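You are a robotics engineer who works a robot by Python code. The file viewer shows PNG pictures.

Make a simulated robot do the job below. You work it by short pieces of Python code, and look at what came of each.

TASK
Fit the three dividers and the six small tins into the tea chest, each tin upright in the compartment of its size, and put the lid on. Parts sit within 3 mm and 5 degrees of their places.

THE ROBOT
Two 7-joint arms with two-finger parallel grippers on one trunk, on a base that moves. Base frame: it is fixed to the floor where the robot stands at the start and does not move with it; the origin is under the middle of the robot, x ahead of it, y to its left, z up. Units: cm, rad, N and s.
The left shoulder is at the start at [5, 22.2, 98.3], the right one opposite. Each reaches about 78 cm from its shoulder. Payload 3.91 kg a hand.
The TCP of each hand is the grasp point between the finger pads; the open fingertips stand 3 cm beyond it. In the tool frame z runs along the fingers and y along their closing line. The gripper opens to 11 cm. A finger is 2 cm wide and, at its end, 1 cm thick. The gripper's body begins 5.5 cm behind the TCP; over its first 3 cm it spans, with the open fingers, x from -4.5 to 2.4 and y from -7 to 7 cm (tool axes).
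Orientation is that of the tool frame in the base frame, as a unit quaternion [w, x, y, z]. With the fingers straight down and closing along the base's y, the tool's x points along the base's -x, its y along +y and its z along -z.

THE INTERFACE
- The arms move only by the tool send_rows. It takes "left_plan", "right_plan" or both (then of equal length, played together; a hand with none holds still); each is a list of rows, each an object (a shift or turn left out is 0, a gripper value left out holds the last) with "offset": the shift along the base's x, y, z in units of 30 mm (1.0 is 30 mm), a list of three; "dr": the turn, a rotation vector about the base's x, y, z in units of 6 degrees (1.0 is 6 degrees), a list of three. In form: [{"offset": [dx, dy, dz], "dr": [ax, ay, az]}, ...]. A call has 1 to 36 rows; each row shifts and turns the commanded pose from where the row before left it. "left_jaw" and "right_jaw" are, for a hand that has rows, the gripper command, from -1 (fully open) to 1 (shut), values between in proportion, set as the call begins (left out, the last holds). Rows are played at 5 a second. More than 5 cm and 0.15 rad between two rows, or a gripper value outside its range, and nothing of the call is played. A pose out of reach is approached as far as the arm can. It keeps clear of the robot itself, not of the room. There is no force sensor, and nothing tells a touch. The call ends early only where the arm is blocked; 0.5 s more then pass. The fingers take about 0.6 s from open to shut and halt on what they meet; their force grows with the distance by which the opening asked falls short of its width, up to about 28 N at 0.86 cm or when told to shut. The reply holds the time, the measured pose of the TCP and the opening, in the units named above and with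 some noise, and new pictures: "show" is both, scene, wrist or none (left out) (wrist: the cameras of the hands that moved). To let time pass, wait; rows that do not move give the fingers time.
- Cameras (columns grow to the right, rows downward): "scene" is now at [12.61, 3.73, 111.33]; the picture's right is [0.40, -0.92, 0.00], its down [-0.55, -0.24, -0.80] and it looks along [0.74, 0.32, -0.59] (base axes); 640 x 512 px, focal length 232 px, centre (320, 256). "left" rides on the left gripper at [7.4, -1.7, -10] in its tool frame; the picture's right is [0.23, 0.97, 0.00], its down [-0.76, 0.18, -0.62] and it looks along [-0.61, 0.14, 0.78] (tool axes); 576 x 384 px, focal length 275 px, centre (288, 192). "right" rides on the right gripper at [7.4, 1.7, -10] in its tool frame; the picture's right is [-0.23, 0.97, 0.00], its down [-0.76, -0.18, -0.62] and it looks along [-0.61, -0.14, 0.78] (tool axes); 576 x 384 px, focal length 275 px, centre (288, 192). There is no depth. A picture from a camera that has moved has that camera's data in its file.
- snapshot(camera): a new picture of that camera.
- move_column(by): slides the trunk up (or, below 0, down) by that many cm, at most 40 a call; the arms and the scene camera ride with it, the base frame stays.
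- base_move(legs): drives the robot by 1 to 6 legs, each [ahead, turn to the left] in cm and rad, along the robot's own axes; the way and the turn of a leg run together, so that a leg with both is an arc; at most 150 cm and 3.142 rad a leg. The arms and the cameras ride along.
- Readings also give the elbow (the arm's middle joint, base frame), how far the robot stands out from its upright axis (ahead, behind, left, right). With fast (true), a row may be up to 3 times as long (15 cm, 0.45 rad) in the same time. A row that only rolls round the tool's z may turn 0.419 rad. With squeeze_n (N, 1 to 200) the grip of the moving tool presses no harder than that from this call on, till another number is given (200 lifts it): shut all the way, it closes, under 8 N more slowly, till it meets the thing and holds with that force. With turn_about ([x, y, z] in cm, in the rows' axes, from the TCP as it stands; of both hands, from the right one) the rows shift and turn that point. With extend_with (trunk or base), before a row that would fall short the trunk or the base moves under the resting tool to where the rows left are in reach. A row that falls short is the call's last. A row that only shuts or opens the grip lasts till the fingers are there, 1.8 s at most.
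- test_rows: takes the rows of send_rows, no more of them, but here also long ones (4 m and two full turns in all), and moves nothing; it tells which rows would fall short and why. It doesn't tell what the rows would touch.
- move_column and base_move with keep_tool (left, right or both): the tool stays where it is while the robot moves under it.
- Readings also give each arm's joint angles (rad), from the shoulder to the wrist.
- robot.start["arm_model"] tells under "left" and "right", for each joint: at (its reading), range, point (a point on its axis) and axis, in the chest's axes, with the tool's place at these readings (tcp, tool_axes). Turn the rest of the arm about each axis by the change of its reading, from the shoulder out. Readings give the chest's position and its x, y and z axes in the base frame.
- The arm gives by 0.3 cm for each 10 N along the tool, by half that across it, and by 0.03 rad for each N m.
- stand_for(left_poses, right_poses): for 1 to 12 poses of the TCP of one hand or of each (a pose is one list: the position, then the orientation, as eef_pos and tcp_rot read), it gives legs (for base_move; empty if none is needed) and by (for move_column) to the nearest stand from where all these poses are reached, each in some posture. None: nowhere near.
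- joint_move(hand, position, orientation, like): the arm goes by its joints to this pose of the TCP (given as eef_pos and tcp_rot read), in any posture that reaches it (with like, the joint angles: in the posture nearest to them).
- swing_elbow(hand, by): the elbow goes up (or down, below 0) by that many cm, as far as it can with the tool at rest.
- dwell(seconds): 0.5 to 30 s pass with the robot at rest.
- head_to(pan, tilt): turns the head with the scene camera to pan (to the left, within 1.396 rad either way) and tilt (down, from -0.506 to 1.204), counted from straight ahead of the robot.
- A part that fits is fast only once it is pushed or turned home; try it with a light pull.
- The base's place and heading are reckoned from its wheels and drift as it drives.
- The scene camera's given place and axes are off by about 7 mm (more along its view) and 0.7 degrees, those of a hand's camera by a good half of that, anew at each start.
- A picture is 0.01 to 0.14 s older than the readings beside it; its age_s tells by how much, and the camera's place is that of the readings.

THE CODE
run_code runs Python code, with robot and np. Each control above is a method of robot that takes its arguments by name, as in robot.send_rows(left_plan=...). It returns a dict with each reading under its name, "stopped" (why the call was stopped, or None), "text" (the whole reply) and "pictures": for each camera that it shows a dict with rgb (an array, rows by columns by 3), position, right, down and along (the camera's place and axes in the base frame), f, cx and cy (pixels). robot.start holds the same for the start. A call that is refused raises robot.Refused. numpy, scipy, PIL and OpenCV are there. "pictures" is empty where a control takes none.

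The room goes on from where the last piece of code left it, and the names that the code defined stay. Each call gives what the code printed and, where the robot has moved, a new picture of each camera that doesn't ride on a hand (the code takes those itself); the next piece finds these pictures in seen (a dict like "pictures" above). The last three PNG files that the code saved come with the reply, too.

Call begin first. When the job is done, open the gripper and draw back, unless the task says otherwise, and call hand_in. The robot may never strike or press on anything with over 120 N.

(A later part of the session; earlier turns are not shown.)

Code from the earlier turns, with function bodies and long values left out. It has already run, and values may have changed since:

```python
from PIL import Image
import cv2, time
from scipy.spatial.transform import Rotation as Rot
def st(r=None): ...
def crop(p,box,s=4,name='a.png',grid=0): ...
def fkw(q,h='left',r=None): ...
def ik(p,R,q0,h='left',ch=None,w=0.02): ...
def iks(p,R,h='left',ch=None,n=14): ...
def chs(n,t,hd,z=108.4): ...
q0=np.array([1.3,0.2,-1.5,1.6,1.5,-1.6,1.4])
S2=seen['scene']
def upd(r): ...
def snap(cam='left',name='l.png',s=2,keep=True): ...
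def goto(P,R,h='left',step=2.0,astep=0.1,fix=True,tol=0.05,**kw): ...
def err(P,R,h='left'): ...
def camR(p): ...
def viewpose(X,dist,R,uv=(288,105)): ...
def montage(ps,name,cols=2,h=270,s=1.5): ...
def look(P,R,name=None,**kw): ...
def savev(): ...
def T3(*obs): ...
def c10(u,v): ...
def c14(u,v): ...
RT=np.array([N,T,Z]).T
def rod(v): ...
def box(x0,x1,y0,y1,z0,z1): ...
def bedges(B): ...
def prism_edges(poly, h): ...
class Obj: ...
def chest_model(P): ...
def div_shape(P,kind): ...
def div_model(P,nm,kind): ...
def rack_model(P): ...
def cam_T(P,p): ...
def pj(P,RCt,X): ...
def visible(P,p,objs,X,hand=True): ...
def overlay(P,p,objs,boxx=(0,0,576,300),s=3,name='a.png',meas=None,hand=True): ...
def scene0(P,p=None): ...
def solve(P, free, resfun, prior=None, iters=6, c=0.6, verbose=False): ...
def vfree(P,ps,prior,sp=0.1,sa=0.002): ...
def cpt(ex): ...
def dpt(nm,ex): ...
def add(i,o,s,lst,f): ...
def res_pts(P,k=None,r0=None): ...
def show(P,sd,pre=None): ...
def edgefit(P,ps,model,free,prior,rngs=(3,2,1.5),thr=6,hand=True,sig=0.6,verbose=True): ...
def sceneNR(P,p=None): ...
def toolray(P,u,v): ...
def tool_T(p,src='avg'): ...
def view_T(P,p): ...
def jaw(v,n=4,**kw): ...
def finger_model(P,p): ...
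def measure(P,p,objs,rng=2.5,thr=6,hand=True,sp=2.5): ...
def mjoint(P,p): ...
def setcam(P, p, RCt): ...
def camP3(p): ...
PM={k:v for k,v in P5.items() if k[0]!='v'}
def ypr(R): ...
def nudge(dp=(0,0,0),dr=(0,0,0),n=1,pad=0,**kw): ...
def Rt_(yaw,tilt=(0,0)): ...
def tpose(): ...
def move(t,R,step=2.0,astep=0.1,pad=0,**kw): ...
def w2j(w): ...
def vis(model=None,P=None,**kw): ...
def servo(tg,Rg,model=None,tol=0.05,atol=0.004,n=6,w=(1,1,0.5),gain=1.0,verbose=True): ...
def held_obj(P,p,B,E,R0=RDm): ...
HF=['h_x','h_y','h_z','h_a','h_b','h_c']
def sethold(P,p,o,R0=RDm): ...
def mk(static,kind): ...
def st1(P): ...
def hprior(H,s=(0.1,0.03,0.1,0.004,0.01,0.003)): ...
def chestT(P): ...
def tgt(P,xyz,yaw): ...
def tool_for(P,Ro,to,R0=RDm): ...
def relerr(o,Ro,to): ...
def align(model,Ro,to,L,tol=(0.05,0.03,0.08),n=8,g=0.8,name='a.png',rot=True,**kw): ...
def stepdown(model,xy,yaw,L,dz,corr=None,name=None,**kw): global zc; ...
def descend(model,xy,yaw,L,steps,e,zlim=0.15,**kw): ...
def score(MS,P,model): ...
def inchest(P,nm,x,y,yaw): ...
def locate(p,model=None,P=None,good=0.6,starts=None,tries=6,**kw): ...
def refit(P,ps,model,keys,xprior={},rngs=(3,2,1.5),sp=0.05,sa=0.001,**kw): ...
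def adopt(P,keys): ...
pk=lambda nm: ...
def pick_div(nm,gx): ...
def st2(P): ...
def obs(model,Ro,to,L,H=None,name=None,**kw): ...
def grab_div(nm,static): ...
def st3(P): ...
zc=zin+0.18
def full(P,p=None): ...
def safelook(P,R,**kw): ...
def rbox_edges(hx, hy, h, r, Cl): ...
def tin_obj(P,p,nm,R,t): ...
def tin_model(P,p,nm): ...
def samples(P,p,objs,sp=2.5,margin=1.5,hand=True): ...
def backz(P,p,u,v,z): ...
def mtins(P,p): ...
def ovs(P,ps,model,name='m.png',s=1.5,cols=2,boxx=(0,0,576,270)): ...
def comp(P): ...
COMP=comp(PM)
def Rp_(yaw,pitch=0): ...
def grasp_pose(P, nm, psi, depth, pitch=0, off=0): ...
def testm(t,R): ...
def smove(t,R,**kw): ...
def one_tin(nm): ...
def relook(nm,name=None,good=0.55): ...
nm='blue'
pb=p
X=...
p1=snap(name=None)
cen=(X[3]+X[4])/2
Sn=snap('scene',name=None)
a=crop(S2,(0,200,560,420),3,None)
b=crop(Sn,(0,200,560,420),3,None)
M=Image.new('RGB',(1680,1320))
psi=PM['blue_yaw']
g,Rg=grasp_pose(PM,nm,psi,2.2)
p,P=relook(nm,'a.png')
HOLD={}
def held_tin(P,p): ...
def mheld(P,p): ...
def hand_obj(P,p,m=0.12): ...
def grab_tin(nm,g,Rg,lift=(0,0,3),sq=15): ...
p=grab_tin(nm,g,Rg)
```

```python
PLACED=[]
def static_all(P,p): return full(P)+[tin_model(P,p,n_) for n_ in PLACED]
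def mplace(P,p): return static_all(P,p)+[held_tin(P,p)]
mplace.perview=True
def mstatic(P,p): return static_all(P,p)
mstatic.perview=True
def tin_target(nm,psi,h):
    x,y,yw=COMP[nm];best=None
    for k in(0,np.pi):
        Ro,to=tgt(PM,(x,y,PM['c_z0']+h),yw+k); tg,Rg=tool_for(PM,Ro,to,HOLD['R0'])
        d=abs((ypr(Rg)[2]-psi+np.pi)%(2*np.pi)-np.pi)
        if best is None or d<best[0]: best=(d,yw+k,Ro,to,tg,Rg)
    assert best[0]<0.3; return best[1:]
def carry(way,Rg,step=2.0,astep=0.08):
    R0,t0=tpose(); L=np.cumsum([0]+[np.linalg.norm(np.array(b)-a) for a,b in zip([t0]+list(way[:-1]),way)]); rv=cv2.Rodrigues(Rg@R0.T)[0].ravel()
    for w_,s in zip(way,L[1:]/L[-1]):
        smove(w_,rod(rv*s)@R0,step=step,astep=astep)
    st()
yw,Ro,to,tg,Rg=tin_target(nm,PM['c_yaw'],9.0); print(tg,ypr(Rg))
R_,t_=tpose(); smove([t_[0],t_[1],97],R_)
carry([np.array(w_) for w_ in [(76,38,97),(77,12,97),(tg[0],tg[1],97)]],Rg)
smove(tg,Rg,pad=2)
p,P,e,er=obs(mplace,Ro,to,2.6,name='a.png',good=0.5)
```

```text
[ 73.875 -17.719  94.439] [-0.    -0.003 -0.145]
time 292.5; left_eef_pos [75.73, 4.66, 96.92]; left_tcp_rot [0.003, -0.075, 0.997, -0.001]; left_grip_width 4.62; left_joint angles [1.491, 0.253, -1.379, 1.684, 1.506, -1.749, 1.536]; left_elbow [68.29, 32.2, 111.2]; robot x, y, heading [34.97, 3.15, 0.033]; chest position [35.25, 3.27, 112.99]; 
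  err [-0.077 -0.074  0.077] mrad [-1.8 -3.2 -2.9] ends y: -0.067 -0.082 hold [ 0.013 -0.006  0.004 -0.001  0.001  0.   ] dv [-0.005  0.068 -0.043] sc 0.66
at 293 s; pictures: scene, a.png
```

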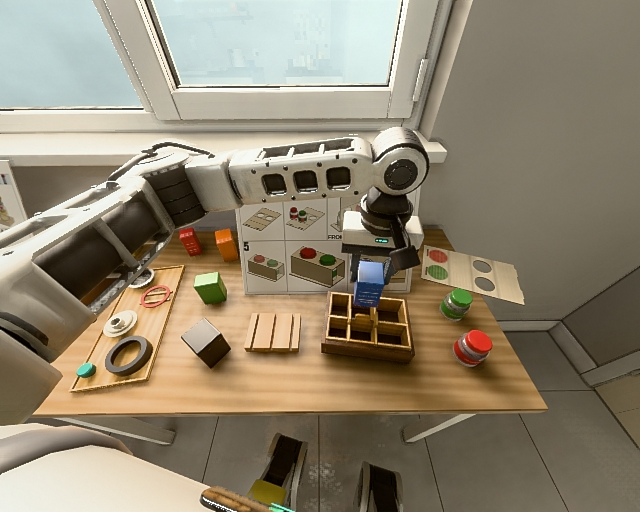

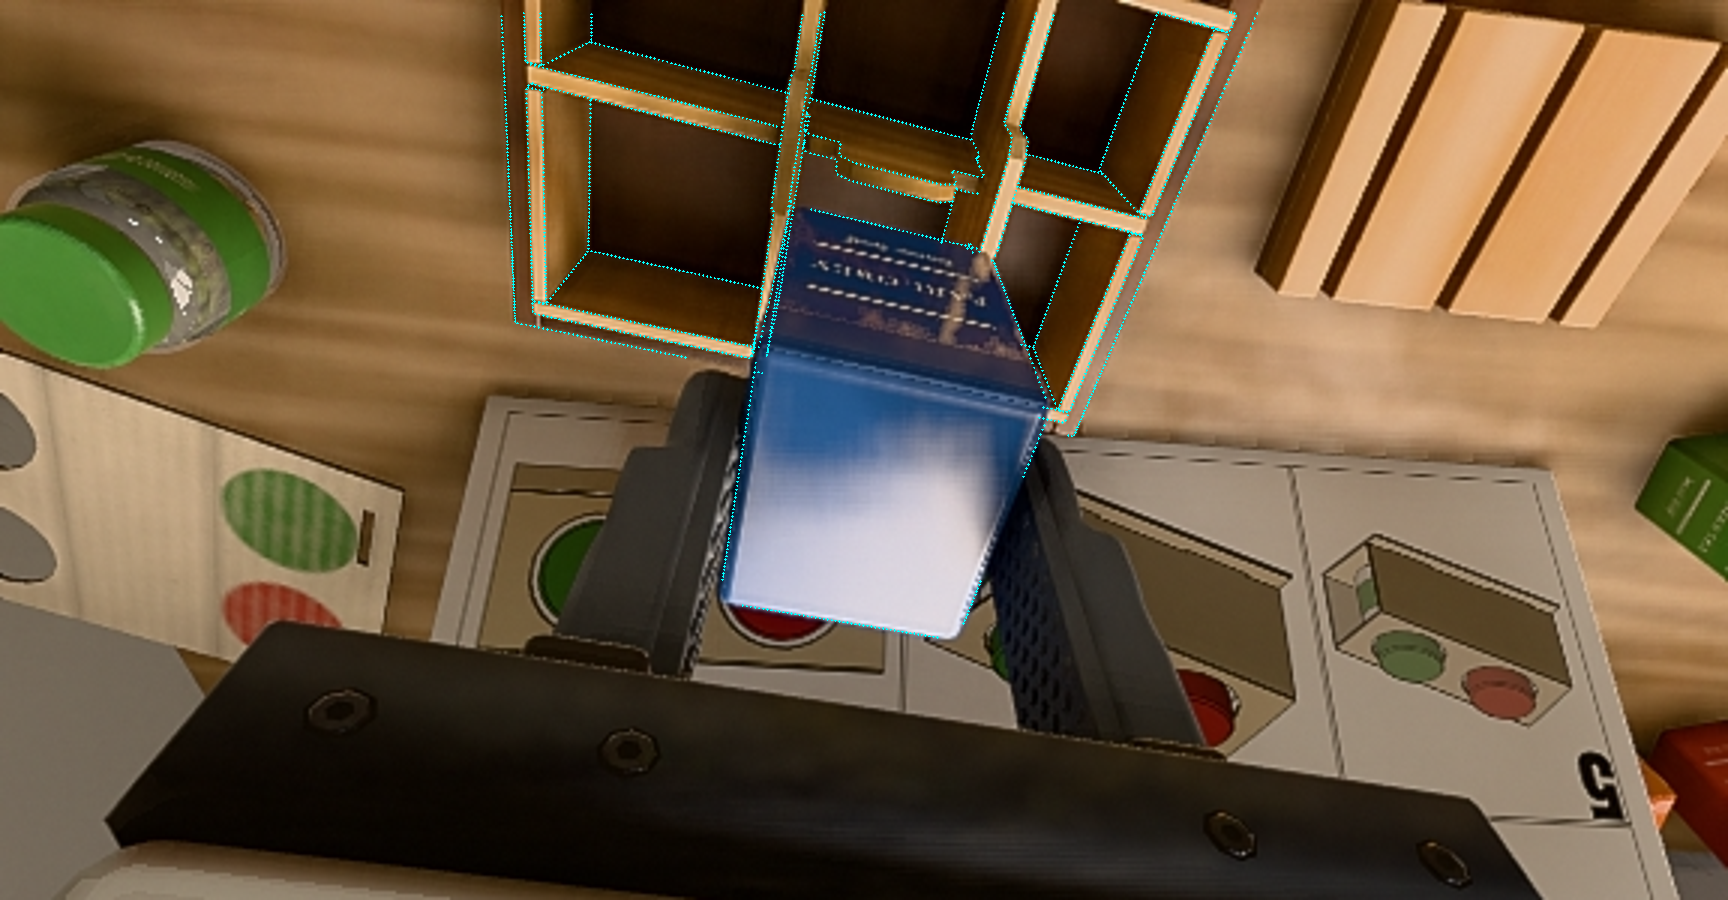

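```python
def lower_tin(nm,yw,e,h0,hs,first_align=True,zlim=0.25):
    global zc
    xy=COMP[nm][:2]; zc=PM['c_z0']+h0
    for i,h in enumerate(hs):
        dz=zc-PM['c_z0']-h
        zc-=dz; Ro,to=tgt(PM,(xy[0],xy[1],zc),yw)
        nudge(np.array([0,0,-dz])-Ro@(np.array([0.6,0.6,0.5 if h>0.6 else 0])*e),n=max(1,int(np.ceil(dz/0.5))),pad=1); print('h %.2f'%h,end='')
        if i==0 and first_align: p,P,e,er=align(mplace,Ro,to,0.0,tol=(0.06,0.06,0.15),n=5,g=0.7,name=None,good=0.45)
        else: p,P,e,er=obs(mplace,Ro,to,2.6,good=0.45)
        if e[2]>zlim or np.abs(er).max()>0.025 or P['score']<0.3: print('HALT'); break
    overlay(P,p,mplace(P,p),name='a.png'); return p,P,e,er
p,P,e,er=lower_tin(nm,yw,e,9.0,[7.0,6.4,5.8,5.1,4.5,3.8,2.8,1.8,0.9,0.4])
```

```text
h 7.00  err [-0.024 -0.068  0.06 ] mrad [-1.9 -1.9 -3. ] ends y: -0.068 -0.068 hold [ 0.014 -0.007  0.005 -0.     0.002 -0.   ] dv [-0.072  0.035 -0.011] sc 0.65
  err [ 0.005 -0.     0.049] mrad [-2.4 -4.  -2.6] ends y: -0.000 -0.000 hold [ 0.008 -0.009  0.004 -0.     0.    -0.   ] dv [0.017 0.07  0.032] sc 0.63
h 6.40  err [-0.015 -0.012 -0.053] mrad [-1.8 -3.  -3.1] ends y: -0.004 -0.020 hold [ 0.011 -0.01   0.007 -0.     0.001 -0.   ] dv [-0.023  0.026 -0.116] sc 0.64
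h 5.80  err [-0.     0.06   0.029] mrad [-1.8 -3.8 -3. ] ends y: 0.068 0.053 hold [ 0.013 -0.012  0.002 -0.001  0.001  0.   ] dv [-0.035 -0.017 -0.005] sc 0.63
h 5.10  err [ 0.021  0.037 -0.044] mrad [-1.8 -4.  -3.3] ends y: 0.046 0.029 hold [ 0.011 -0.013  0.006 -0.001  0.001  0.   ] dv [-0.057 -0.037  0.027] sc 0.64
h 4.50  err [-0.002  0.041  0.013] mrad [-1.1 -3.  -3.8] ends y: 0.051 0.031 hold [ 0.017 -0.014  0.004 -0.001  0.001  0.001] dv [-0.063 -0.021 -0.032] sc 0.63
h 3.80  err [ 0.04  -0.024 -0.018] mrad [-1.1 -3.8 -3.7] ends y: -0.014 -0.033 hold [ 0.021 -0.017 -0.001 -0.001  0.     0.001] dv [-0.003 -0.058 -0.01 ] sc 0.61
h 2.80  err [-0.047 -0.136  0.001] mrad [-1.  -3.5 -4.2] ends y: -0.125 -0.146 hold [ 0.025 -0.023 -0.005 -0.002  0.001  0.001] dv [0.025 0.052 0.045] sc 0.59
h 1.80  err [0.012 0.08  0.013] mrad [-1.  -4.3 -4.6] ends y: 0.092 0.068 hold [ 0.033 -0.03  -0.013 -0.002  0.     0.001] dv [-0.035  0.045  0.064] sc 0.62
h 0.90  err [-0.021 -0.002 -0.044] mrad [-1.9 -4.  -3.8] ends y: 0.008 -0.012 hold [ 0.028 -0.019 -0.    -0.001 -0.     0.001] dv [-0.029  0.016 -0.03 ] sc 0.59
h 0.40  err [ 0.    -0.01  -0.045] mrad [-2.7 -3.7 -3.9] ends y: 0.000 -0.020 hold [ 0.024 -0.013  0.004 -0.001  0.     0.001] dv [-0.046  0.029  0.008] sc 0.56
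at 302 s; pictures: scene, a.png
```

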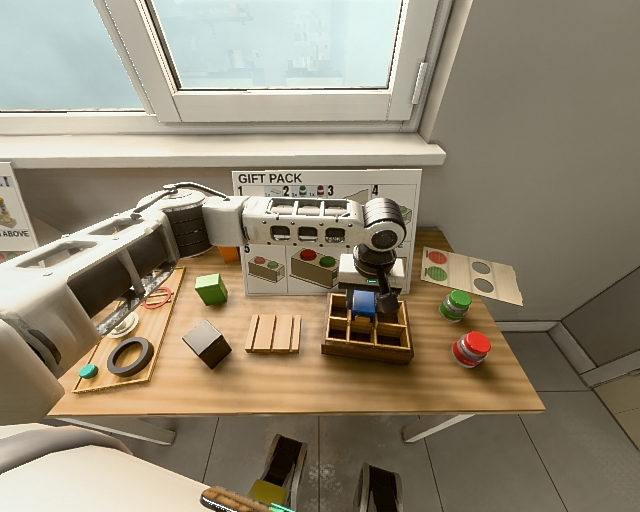

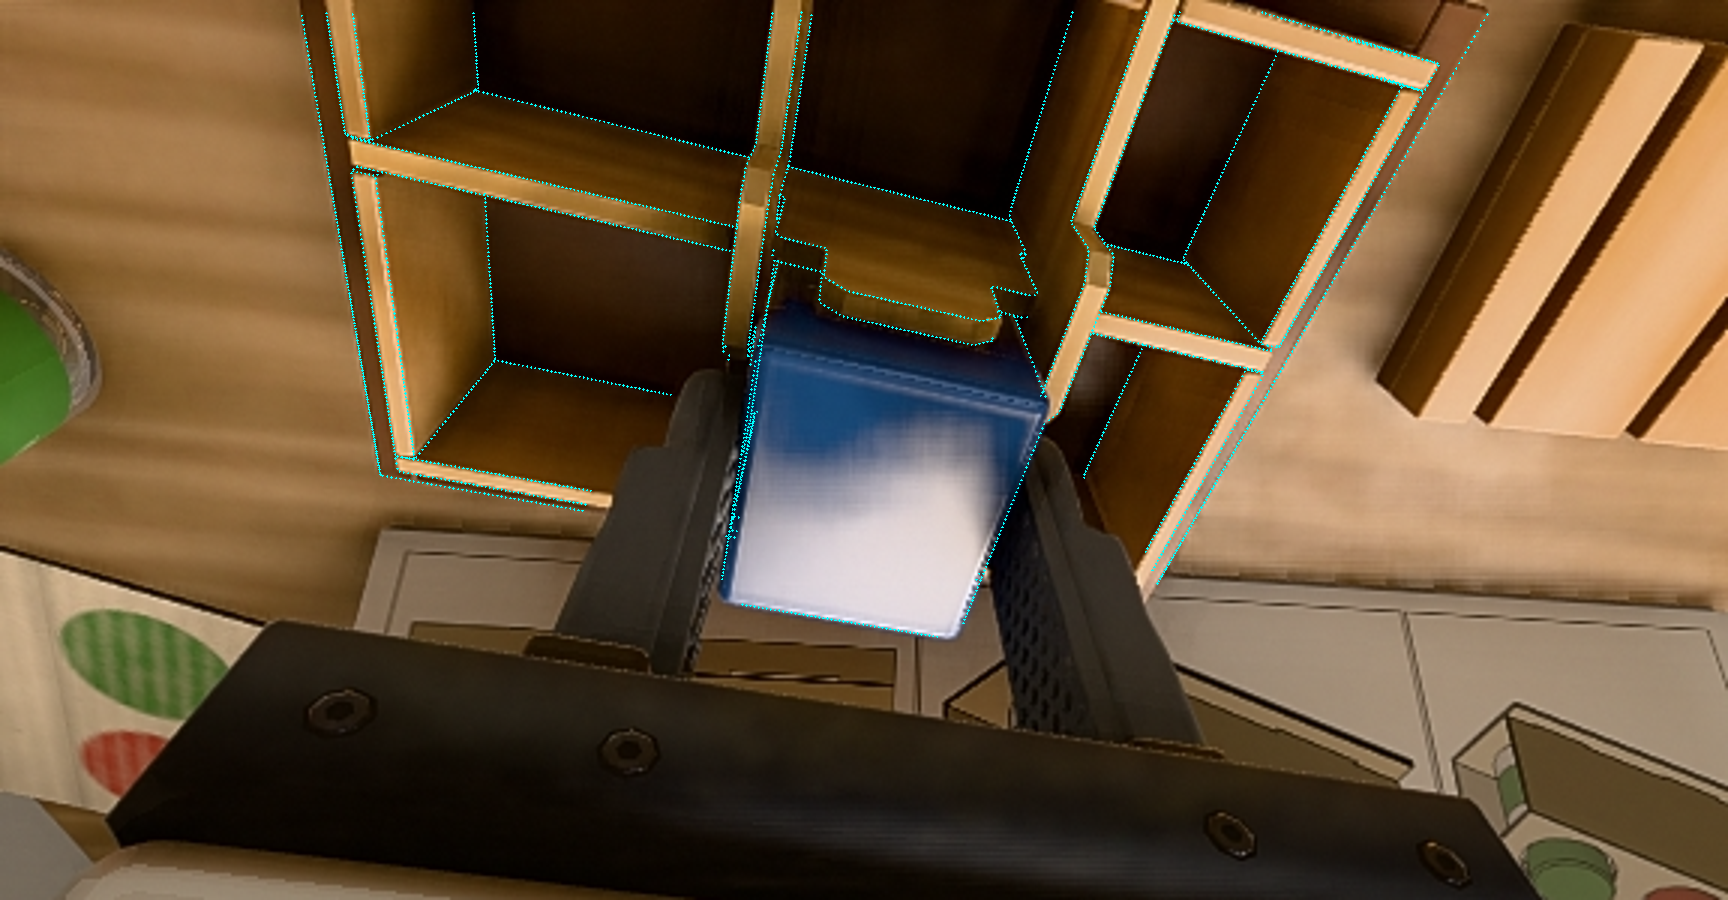

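```python
def seat(nm,yw,e,h0,hs=(0.1,-0.1,-0.25,-0.4,-0.55)):
    global zc
    xy=COMP[nm][:2]; zc=PM['c_z0']+h0; last=h0+e[2]
    for h in hs:
        dz=zc-PM['c_z0']-h; zc-=dz; Ro,to=tgt(PM,(xy[0],xy[1],zc),yw)
        nudge(np.array([0,0,-dz])-Ro@(np.array([0.4,0.4,0])*e),pad=1); p,P,e,er=obs(mplace,Ro,to,2.6,good=0.45); print('   height %.3f'%(h+e[2]))
        if e[2]>0.2: break
    return p,P,e,h+e[2]
def release(nm,yw,wopen,up=10):
    print('open',jaw(w2j(wopen),n=6)); nudge((0,0,3),n=4); nudge((0,0,up-3),n=3,pad=2)
    Ro,to=tgt(PM,(*COMP[nm][:2],PM['c_z0']),yw); PM.update({nm+'_n':to[0],nm+'_t':to[1],nm+'_z':to[2]-0.1,nm+'_yaw':PM['c_yaw']+yw})
    if nm not in PLACED: PLACED.append(nm)
    p=snap(name=None); keys=[nm+'_'+k for k in('n','t','z','yaw')]
    P,sd,MS=locate(p,mstatic,extra=keys,good=0.5); print('placed',relerr(tin_model(P,p,nm),Ro,to),'sc %.2f'%P['score']); adopt(P,keys); overlay(P,p,mstatic(P,p),name='b.png')
p,P,e,hh=seat(nm,yw,e,0.4)
assert hh<0.15
nudge((0,0,0.15),pad=1); release(nm,yw,5.8)
nm='green'; psi=PM['green_yaw']+np.pi/2; g,Rg=grasp_pose(PM,nm,psi,2.2); print(g,psi)
jaw(w2j(7.5),n=2); carry([np.array([75,0,95.]),g+[-1,0,9]],Rg); smove(g+[0,0,8],Rg,pad=2); p,P=relook(nm,'a.png')
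```

```text
err [ 0.009 -0.005  0.036] mrad [-2.3 -2.8 -3.9] ends y: 0.005 -0.015 hold [ 0.024 -0.013  0.005 -0.001  0.     0.001] dv [-0.014  0.074 -0.031] sc 0.55
   height 0.136
  err [-0.075 -0.017  0.07 ] mrad [-3.  -3.1 -4.6] ends y: -0.006 -0.029 hold [ 0.019 -0.008  0.009 -0.001  0.     0.   ] dv [-0.04   0.098 -0.016] sc 0.55
   height -0.030
  err [-0.068 -0.011  0.212] mrad [-2.3 -1.8 -3.1] ends y: -0.003 -0.019 hold [ 0.015 -0.005  0.009 -0.    -0.    -0.   ] dv [-0.036  0.105 -0.016] sc 0.54
   height -0.038
open 5.77
placed (array([ 0.031,  0.148, -0.227]), array([ 0.,  0., -0.])) sc 0.68
[80.952 17.607 84.348] 0.22350943767165288
time 313.8; left_eef_pos [71.4, 40.33, 93.21]; left_tcp_rot [-0.003, -0.256, 0.967, 0.0]; left_grip_width 7.54; left_joint angles [1.258, 1.356, -1.264, 1.986, 1.517, -1.602, 1.105]; left_elbow [46.69, 54.41, 111.43]; robot x, y, heading [34.97, 3.15, 0.033]; chest position [35.18, 3.29, 113.42]; 
   green [ 0.087 -0.029  0.   ] sc 0.56
at 314 s; pictures: scene, b.png, a.png
```

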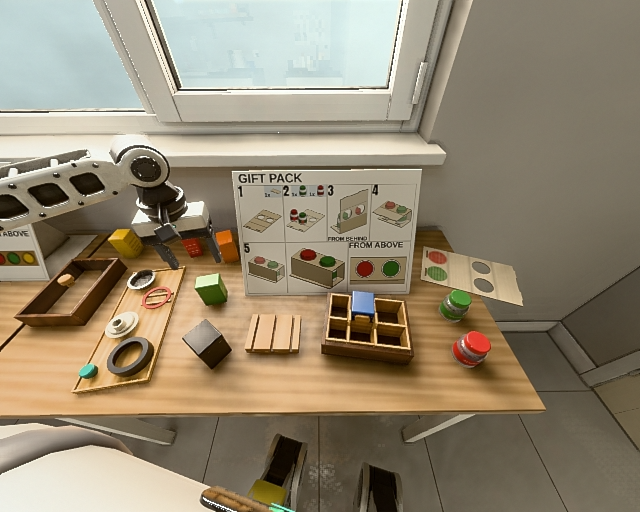

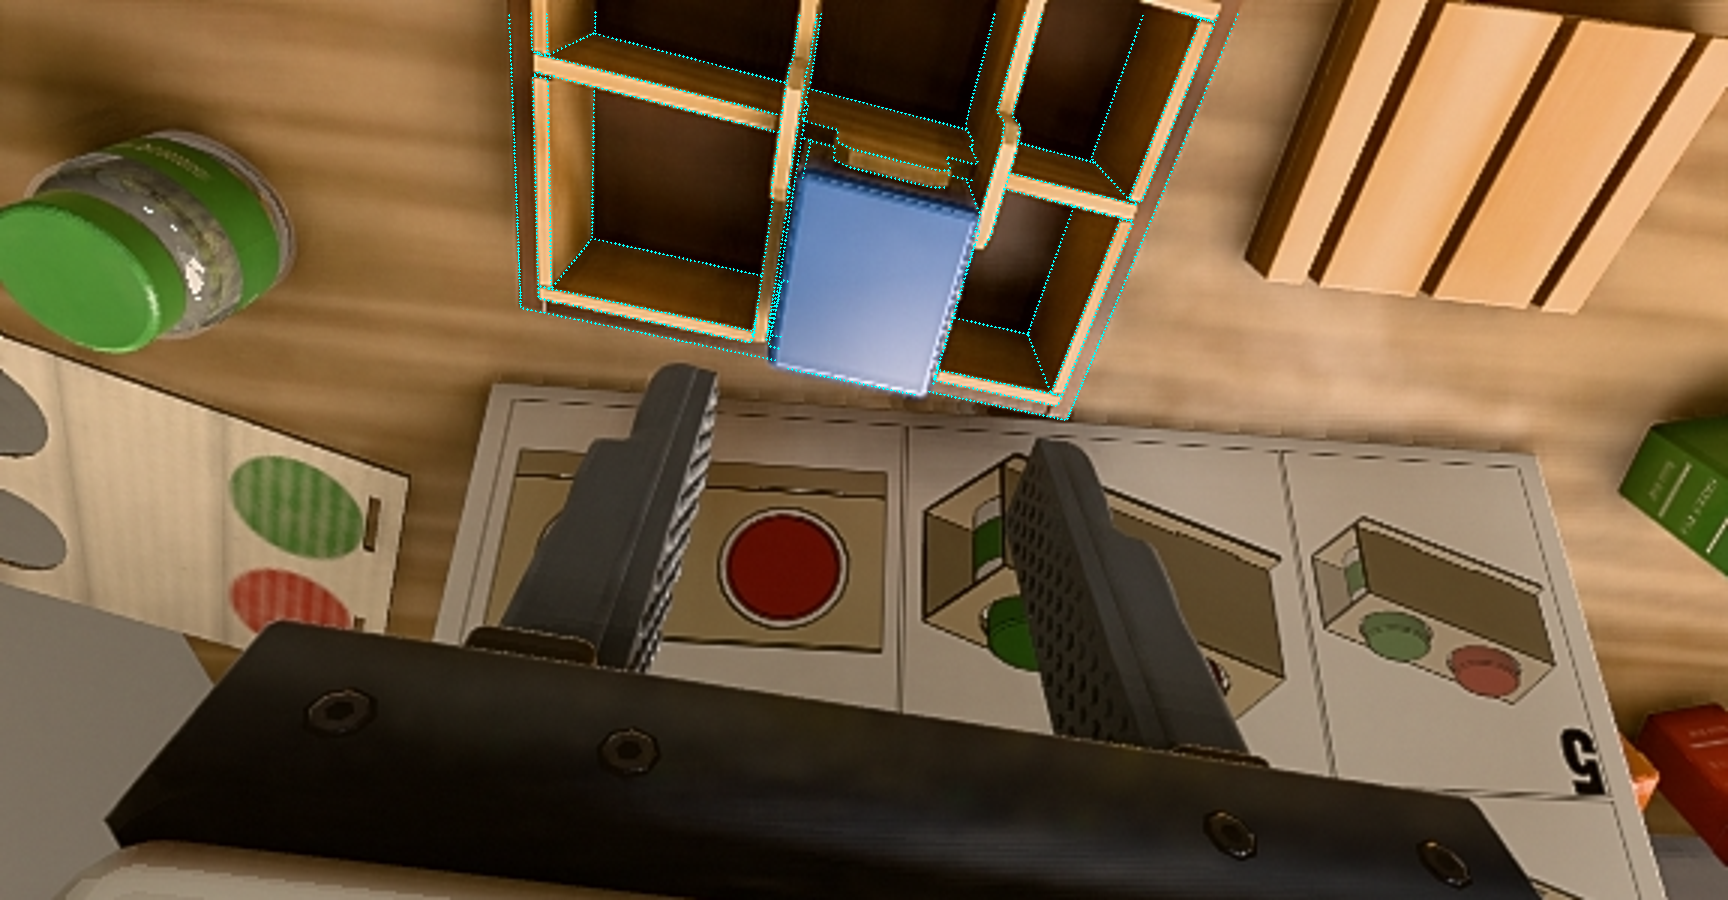

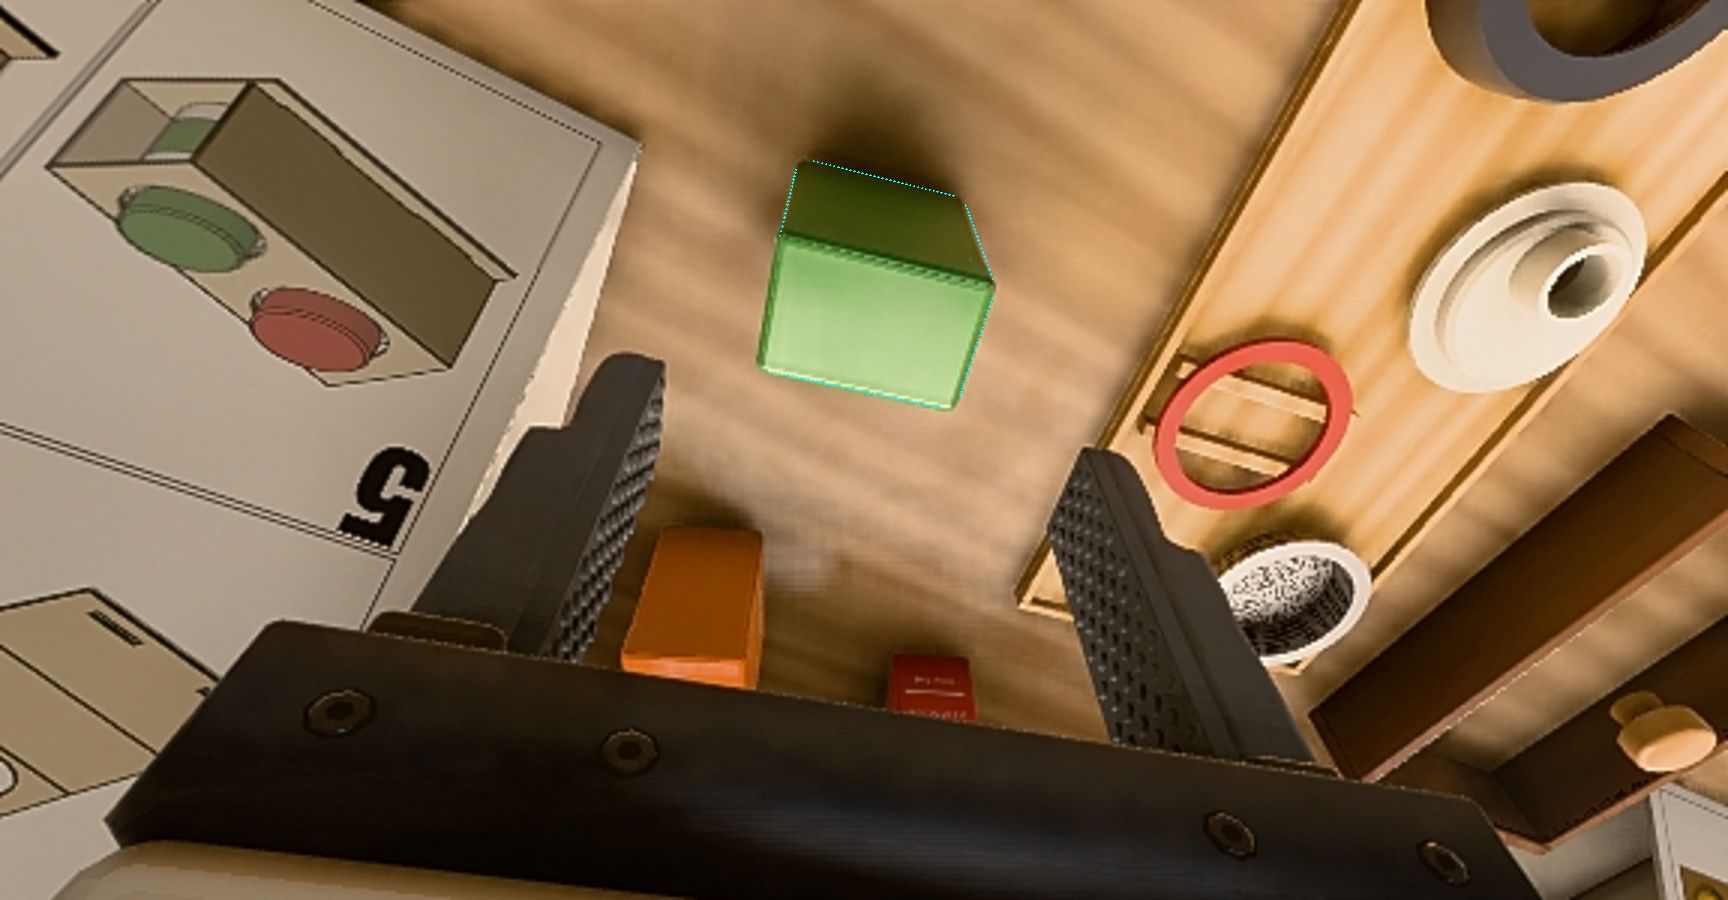

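```python
PM.update(blue_z=PM['c_z']+PM['c_z0']-0.05); x_=tgt(PM,(*COMP['blue'][:2],0),0)[1]; PM.update(blue_n=x_[0],blue_t=x_[1]+0.03)
def approach(nm,g,Rg,h=3.5):
    smove(g+[0,0,h],Rg,pad=2); p,P=relook(nm)
    assert abs(P[nm+'_n']-PM[nm+'_n'])+abs(P[nm+'_t']-PM[nm+'_t'])<0.4 and abs(P[nm+'_yaw']-PM[nm+'_yaw'])<0.04
    MS=[measure(P,p,one_tin(nm)(P,p),1.5,5)]; assert score(MS,P,one_tin(nm))>0.35
approach(nm,g,Rg); p=grab_tin(nm,g,Rg)
```

```text
green [ 0.066 -0.001 -0.002] sc 0.49
   green [ 0.027  0.015 -0.004] sc 0.50
grip 5.27
hold [-0.001  0.     8.217]
h_x=-0.057(0.013), h_y=-0.008(0.013), h_z=8.236(0.023), h_a=0.000(0.002), h_b=-0.005(0.003), h_c=-0.000(0.003)
sc 0.5466265876202043 grip 5.27
at 321 s; pictures: scene, a.png
```

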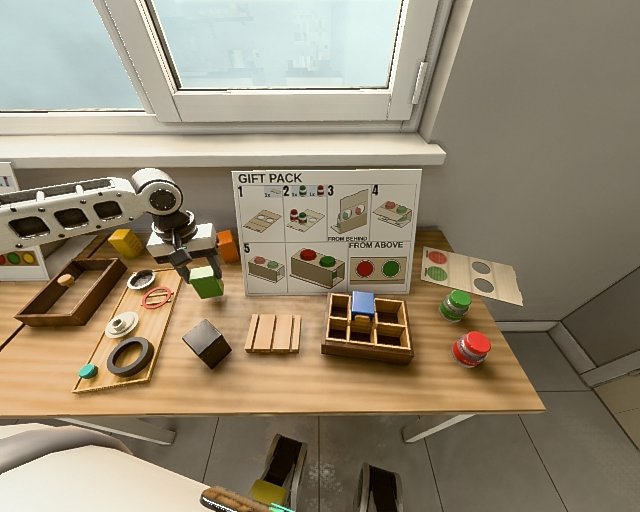

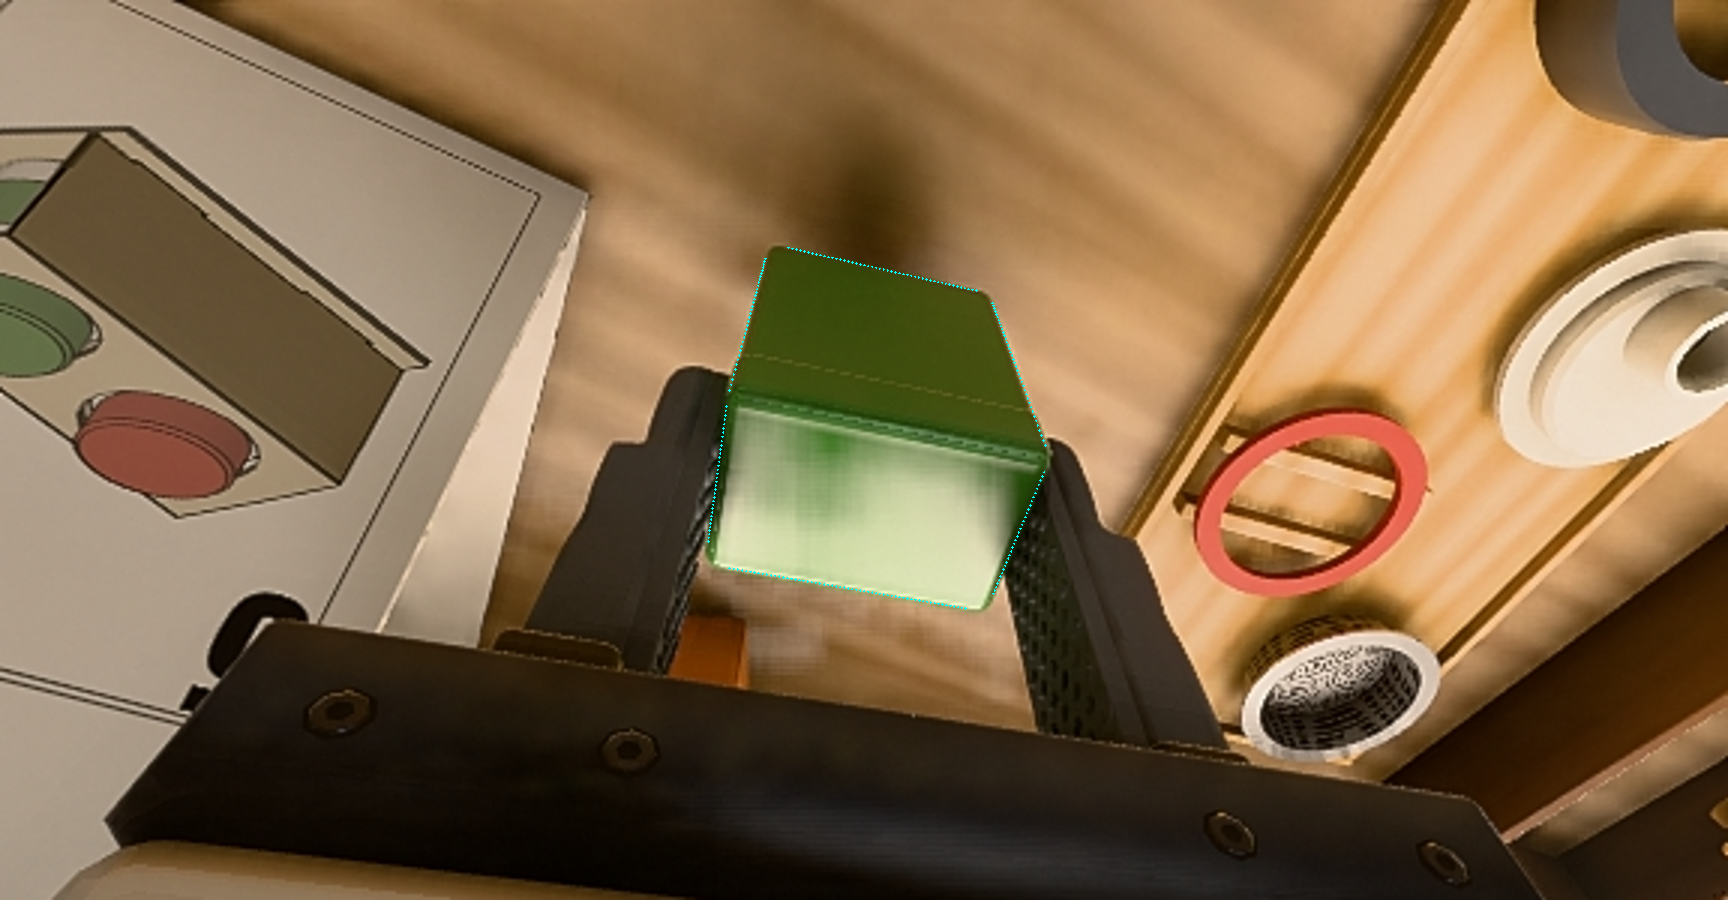

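```python
yw,Ro,to,tg,Rg=tin_target(nm,PM['c_yaw']-np.pi/2,9.5); print(tg,ypr(Rg))
R_,t_=tpose(); smove([t_[0],t_[1],97],R_)
carry([np.array(w_) for w_ in [(76,8,97),(tg[0],tg[1],97)]],Rg)
smove(tg,Rg,pad=2)
p,P,e,er=obs(mplace,Ro,to,2.6,name='a.png',good=0.5)
```

```text
[ 74.635 -13.022  94.817] [ 0.012 -0.002 -1.716]
time 328.2; left_eef_pos [75.15, 9.24, 96.99]; left_tcp_rot [-0.003, 0.651, 0.759, 0.005]; left_grip_width 5.27; left_joint angles [1.478, 0.401, -1.37, 1.803, 1.52, -1.759, -0.065]; left_elbow [67.21, 36.22, 110.9]; robot x, y, heading [34.97, 3.15, 0.033]; chest position [35.28, 3.22, 113.14]; 
  err [-0.054 -0.013 -0.064] mrad [-3.5  2.1 -1. ] ends y: -0.010 -0.015 hold [ 0.022  0.018 -0.018  0.001  0.007  0.   ] dv [0.037 0.041 0.073] sc 0.57
at 329 s; pictures: scene, a.png
```

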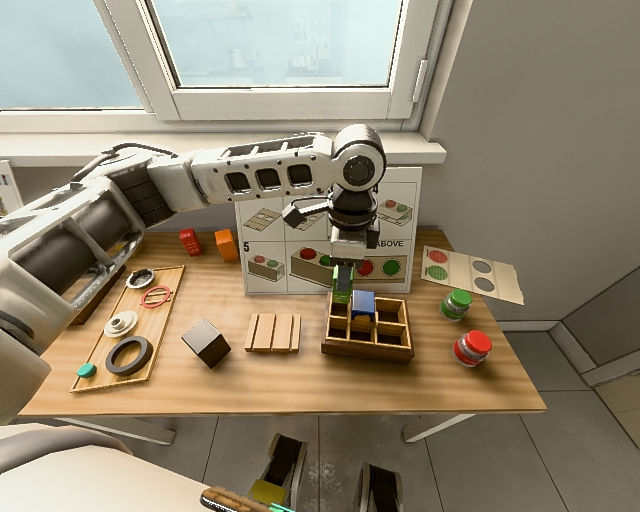

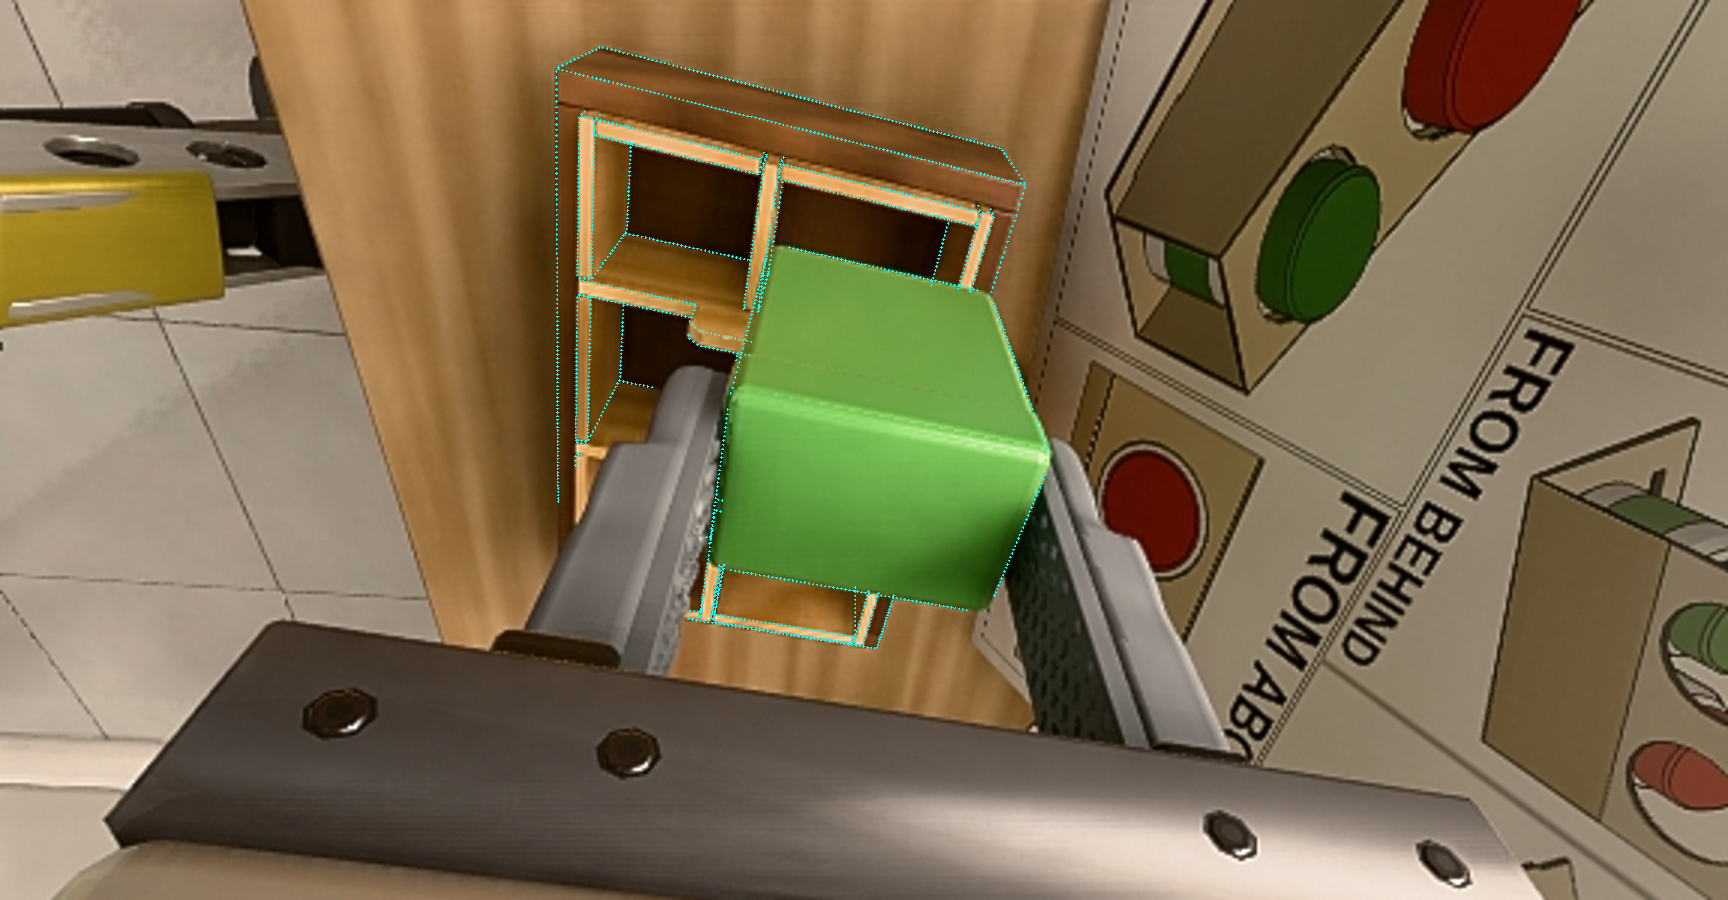

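```python
adopt(P,HF)
p,P,e,er=lower_tin(nm,yw,e,9.5,[7.9,7.0,6.4,5.8,5.1,4.5,3.8,2.8,1.8,0.9,0.4])
```

```text
h 7.90  err [-0.062 -0.004  0.043] mrad [-3.5  2.6 -1.2] ends y: -0.004 -0.004 hold [ 0.012 -0.011 -0.018 -0.001  0.     0.   ] dv [ 0.078  0.01  -0.086] sc 0.61
  err [-0.079 -0.003  0.012] mrad [-3.6  3.2 -0.8] ends y: -0.003 -0.003 hold [ 0.012 -0.01  -0.017 -0.001  0.    -0.   ] dv [ 0.08   0.009 -0.093] sc 0.62
  err [ 0.021  0.008 -0.023] mrad [-3.9  2.8 -1. ] ends y: 0.008 0.008 hold [ 0.012 -0.008 -0.015 -0.001  0.001 -0.   ] dv [ 0.074 -0.043  0.022] sc 0.63
h 7.00  err [-0.07  -0.075  0.06 ] mrad [-5.4  3.5  0.1] ends y: -0.075 -0.075 hold [ 0.013 -0.01  -0.019 -0.001  0.001 -0.   ] dv [ 0.004 -0.084 -0.019] sc 0.60
h 6.40  err [0.004 0.034 0.013] mrad [-4.5  2.7 -0.5] ends y: 0.035 0.033 hold [ 0.015 -0.012 -0.021 -0.001 -0.    -0.   ] dv [ 0.068 -0.05   0.042] sc 0.55
h 5.80  err [ 0.028  0.054 -0.005] mrad [-3.9  2.6 -0.3] ends y: 0.055 0.053 hold [ 0.013 -0.012 -0.015 -0.001 -0.     0.   ] dv [ 0.071 -0.034 -0.012] sc 0.59
h 5.10  err [ 0.003 -0.036 -0.007] mrad [-3.2  4.  -0.8] ends y: -0.034 -0.038 hold [ 0.013 -0.009 -0.014 -0.001  0.    -0.   ] dv [0.074 0.056 0.034] sc 0.57
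h 4.50  err [ 0.001 -0.029 -0.056] mrad [-4.   1.7 -0.3] ends y: -0.028 -0.030 hold [ 0.001 -0.004 -0.007 -0.    -0.001  0.   ] dv [ 0.057 -0.039 -0.034] sc 0.54
h 3.80  err [-0.028  0.042 -0.007] mrad [-13.5   1.4  -0.9] ends y: 0.044 0.039 hold [ 0.064 -0.003 -0.006  0.001  0.009 -0.   ] dv [ 0.084 -0.038  0.009] sc 0.59
h 2.80  err [0.042 0.125 0.009] mrad [-3.3  2.9 -0.7] ends y: 0.126 0.123 hold [-0.004  0.001  0.001  0.     0.    -0.   ] dv [ 0.042 -0.09   0.034] sc 0.59
h 1.80  err [-0.024 -0.064 -0.078] mrad [-5.1  2.2 -1.4] ends y: -0.060 -0.067 hold [-0.003 -0.002 -0.002  0.     0.    -0.   ] dv [ 0.028 -0.043  0.08 ] sc 0.58
h 0.90  err [ 0.01  -0.047  0.006] mrad [-4.7  3.3 -1. ] ends y: -0.045 -0.050 hold [ 0.    -0.001 -0.006 -0.     0.     0.   ] dv [0.061 0.056 0.021] sc 0.57
h 0.40  err [-0.026  0.043 -0.038] mrad [-4.1  3.7 -1.1] ends y: 0.046 0.040 hold [ 0.001 -0.005 -0.009 -0.     0.     0.   ] dv [ 0.012 -0.031 -0.01 ] sc 0.60
at 339 s; pictures: scene, a.png
```

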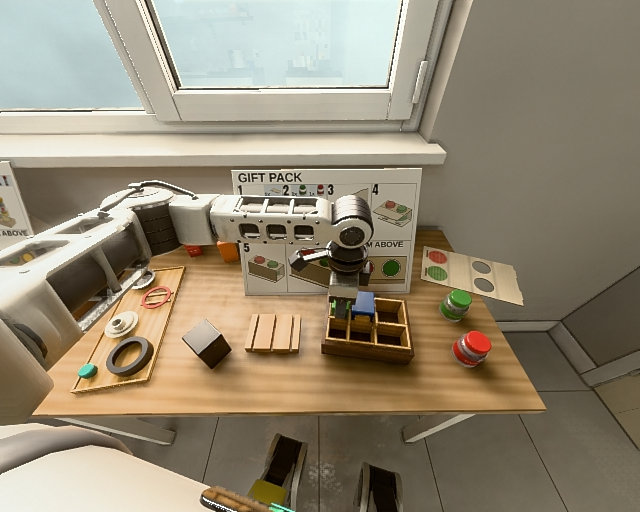

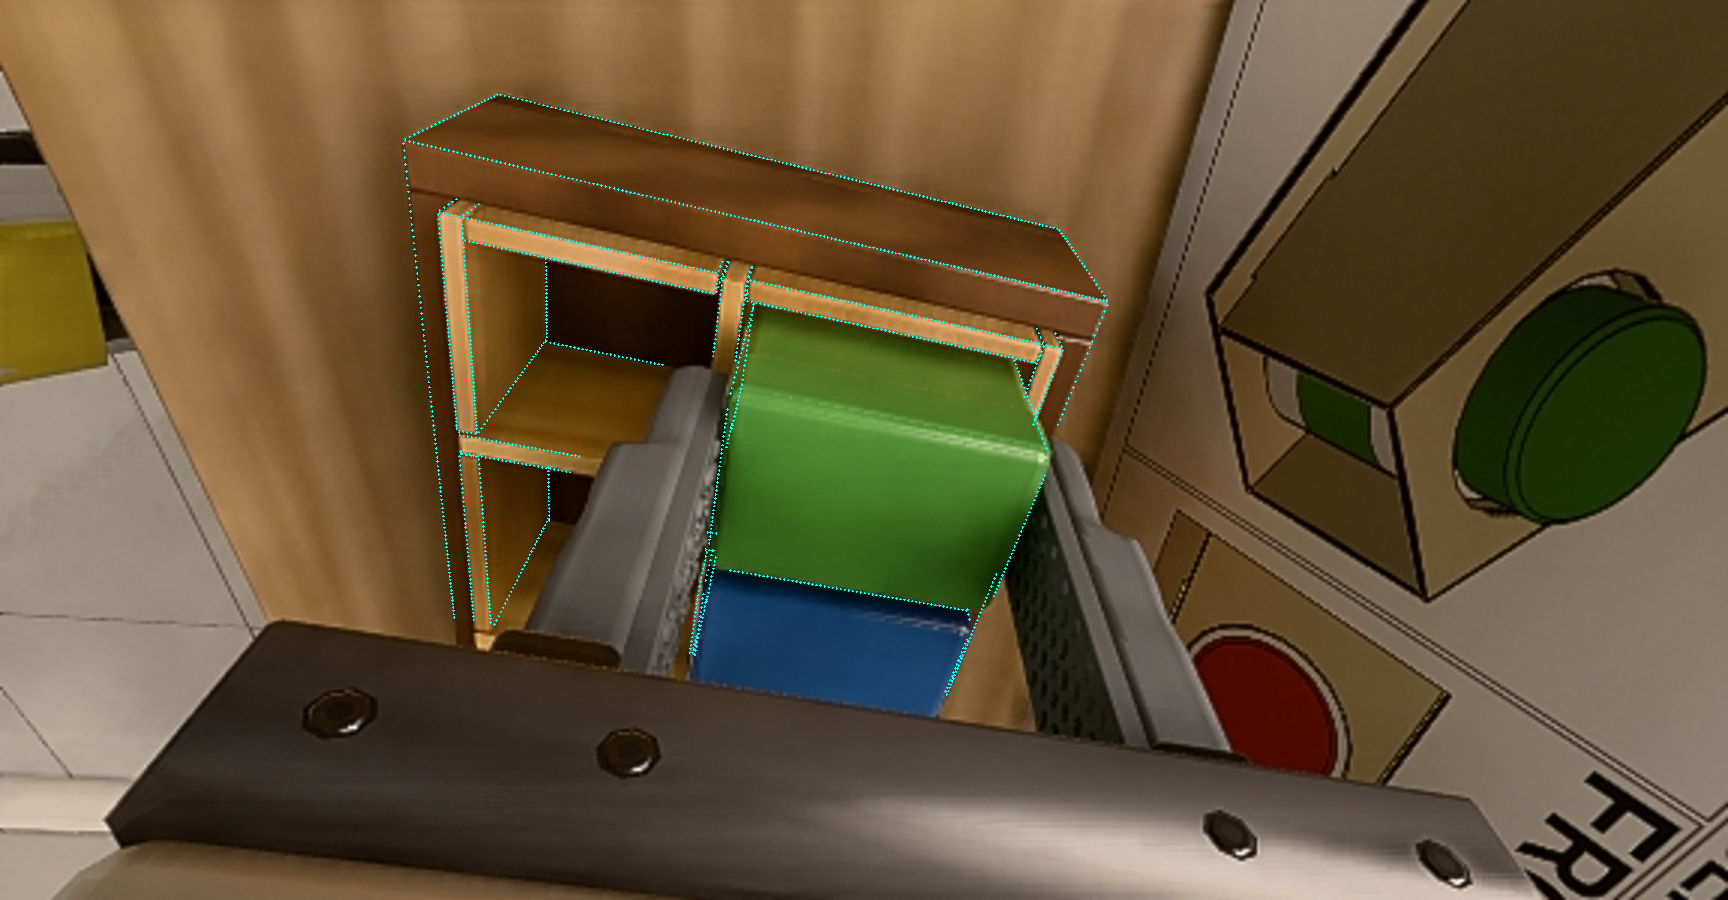

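```python
def release(nm,yw,wopen,up=10):
    print('open',jaw(w2j(wopen),n=6)); nudge((0,0,3),n=4); nudge((0,0,up-3),n=3,pad=2)
    Ro,to=tgt(PM,(*COMP[nm][:2],PM['c_z0']),yw); PM.update({nm+'_n':to[0],nm+'_t':to[1],nm+'_z':to[2]-0.05,nm+'_yaw':PM['c_yaw']+yw})
    if nm not in PLACED: PLACED.append(nm)
    p=snap(name=None); keys=[nm+'_'+k for k in('n','t','z','yaw')]
    P,sd,MS=locate(p,mstatic,extra=keys,xprior={k:(PM[k],s) for k,s in zip(keys,(.05,.05,.05,.01))},good=0.5); print('placed',relerr(tin_model(P,p,nm),Ro,to),'sc %.2f'%P['score']); adopt(P,keys); overlay(P,p,mstatic(P,p),name='b.png')
p,P,e,hh=seat(nm,yw,e,0.4)
assert hh<0.15
nudge((0,0,0.15),pad=1); release(nm,yw,6.4)
nm='black'; psi=PM['black_yaw']; g,Rg=grasp_pose(PM,nm,psi,2.2); print(g,psi)
for h in (9,6,3,0): print(h,ik(RT@(g+[0,0,h]),Rot.from_matrix(RT@Rg),q0))
```

```text
err [ 0.053  0.044 -0.019] mrad [-4.2  3.5 -0.6] ends y: 0.046 0.042 hold [ 0.004 -0.003 -0.009 -0.     0.     0.   ] dv [ 0.038 -0.004 -0.029] sc 0.63
   height 0.081
  err [0.004 0.048 0.137] mrad [-2.9  3.1 -0.8] ends y: 0.050 0.046 hold [-0.     0.001 -0.006  0.    -0.     0.   ] dv [ 0.041  0.002 -0.027] sc 0.62
   height 0.037
  err [0.003 0.053 0.28 ] mrad [-1.6  3.1 -0.9] ends y: 0.055 0.050 hold [-0.002  0.001 -0.005  0.    -0.     0.   ] dv [ 0.101  0.067 -0.004] sc 0.63
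   height 0.030
open 6.43
placed (array([ 0.004,  0.04 , -0.036]), array([0., 0., 0.])) sc 0.58
[67.403 14.159 84.348] 0.9026235582612038
9 (array([ 1.634,  1.53 , -1.682,  2.501,  1.534, -1.54 ,  2.139]), np.float64(0.0006672449693283076), np.float64(0.012007303586362816))
6 (array([ 1.388,  1.52 , -1.574,  2.489,  1.417, -1.465,  2.144]), np.float64(0.0006259444318329996), np.float64(0.024225897611345193))
3 (array([ 1.207,  1.498, -1.525,  2.463,  1.305, -1.394,  2.155]), np.float64(0.0005387028745516001), np.float64(0.050748918107708096))
0 (array([ 1.094,  1.467, -1.534,  2.423,  1.201, -1.325,  2.169]), np.float64(0.0004251912718992714), np.float64(0.09055420127048341))
at 346 s; pictures: scene, b.png
```

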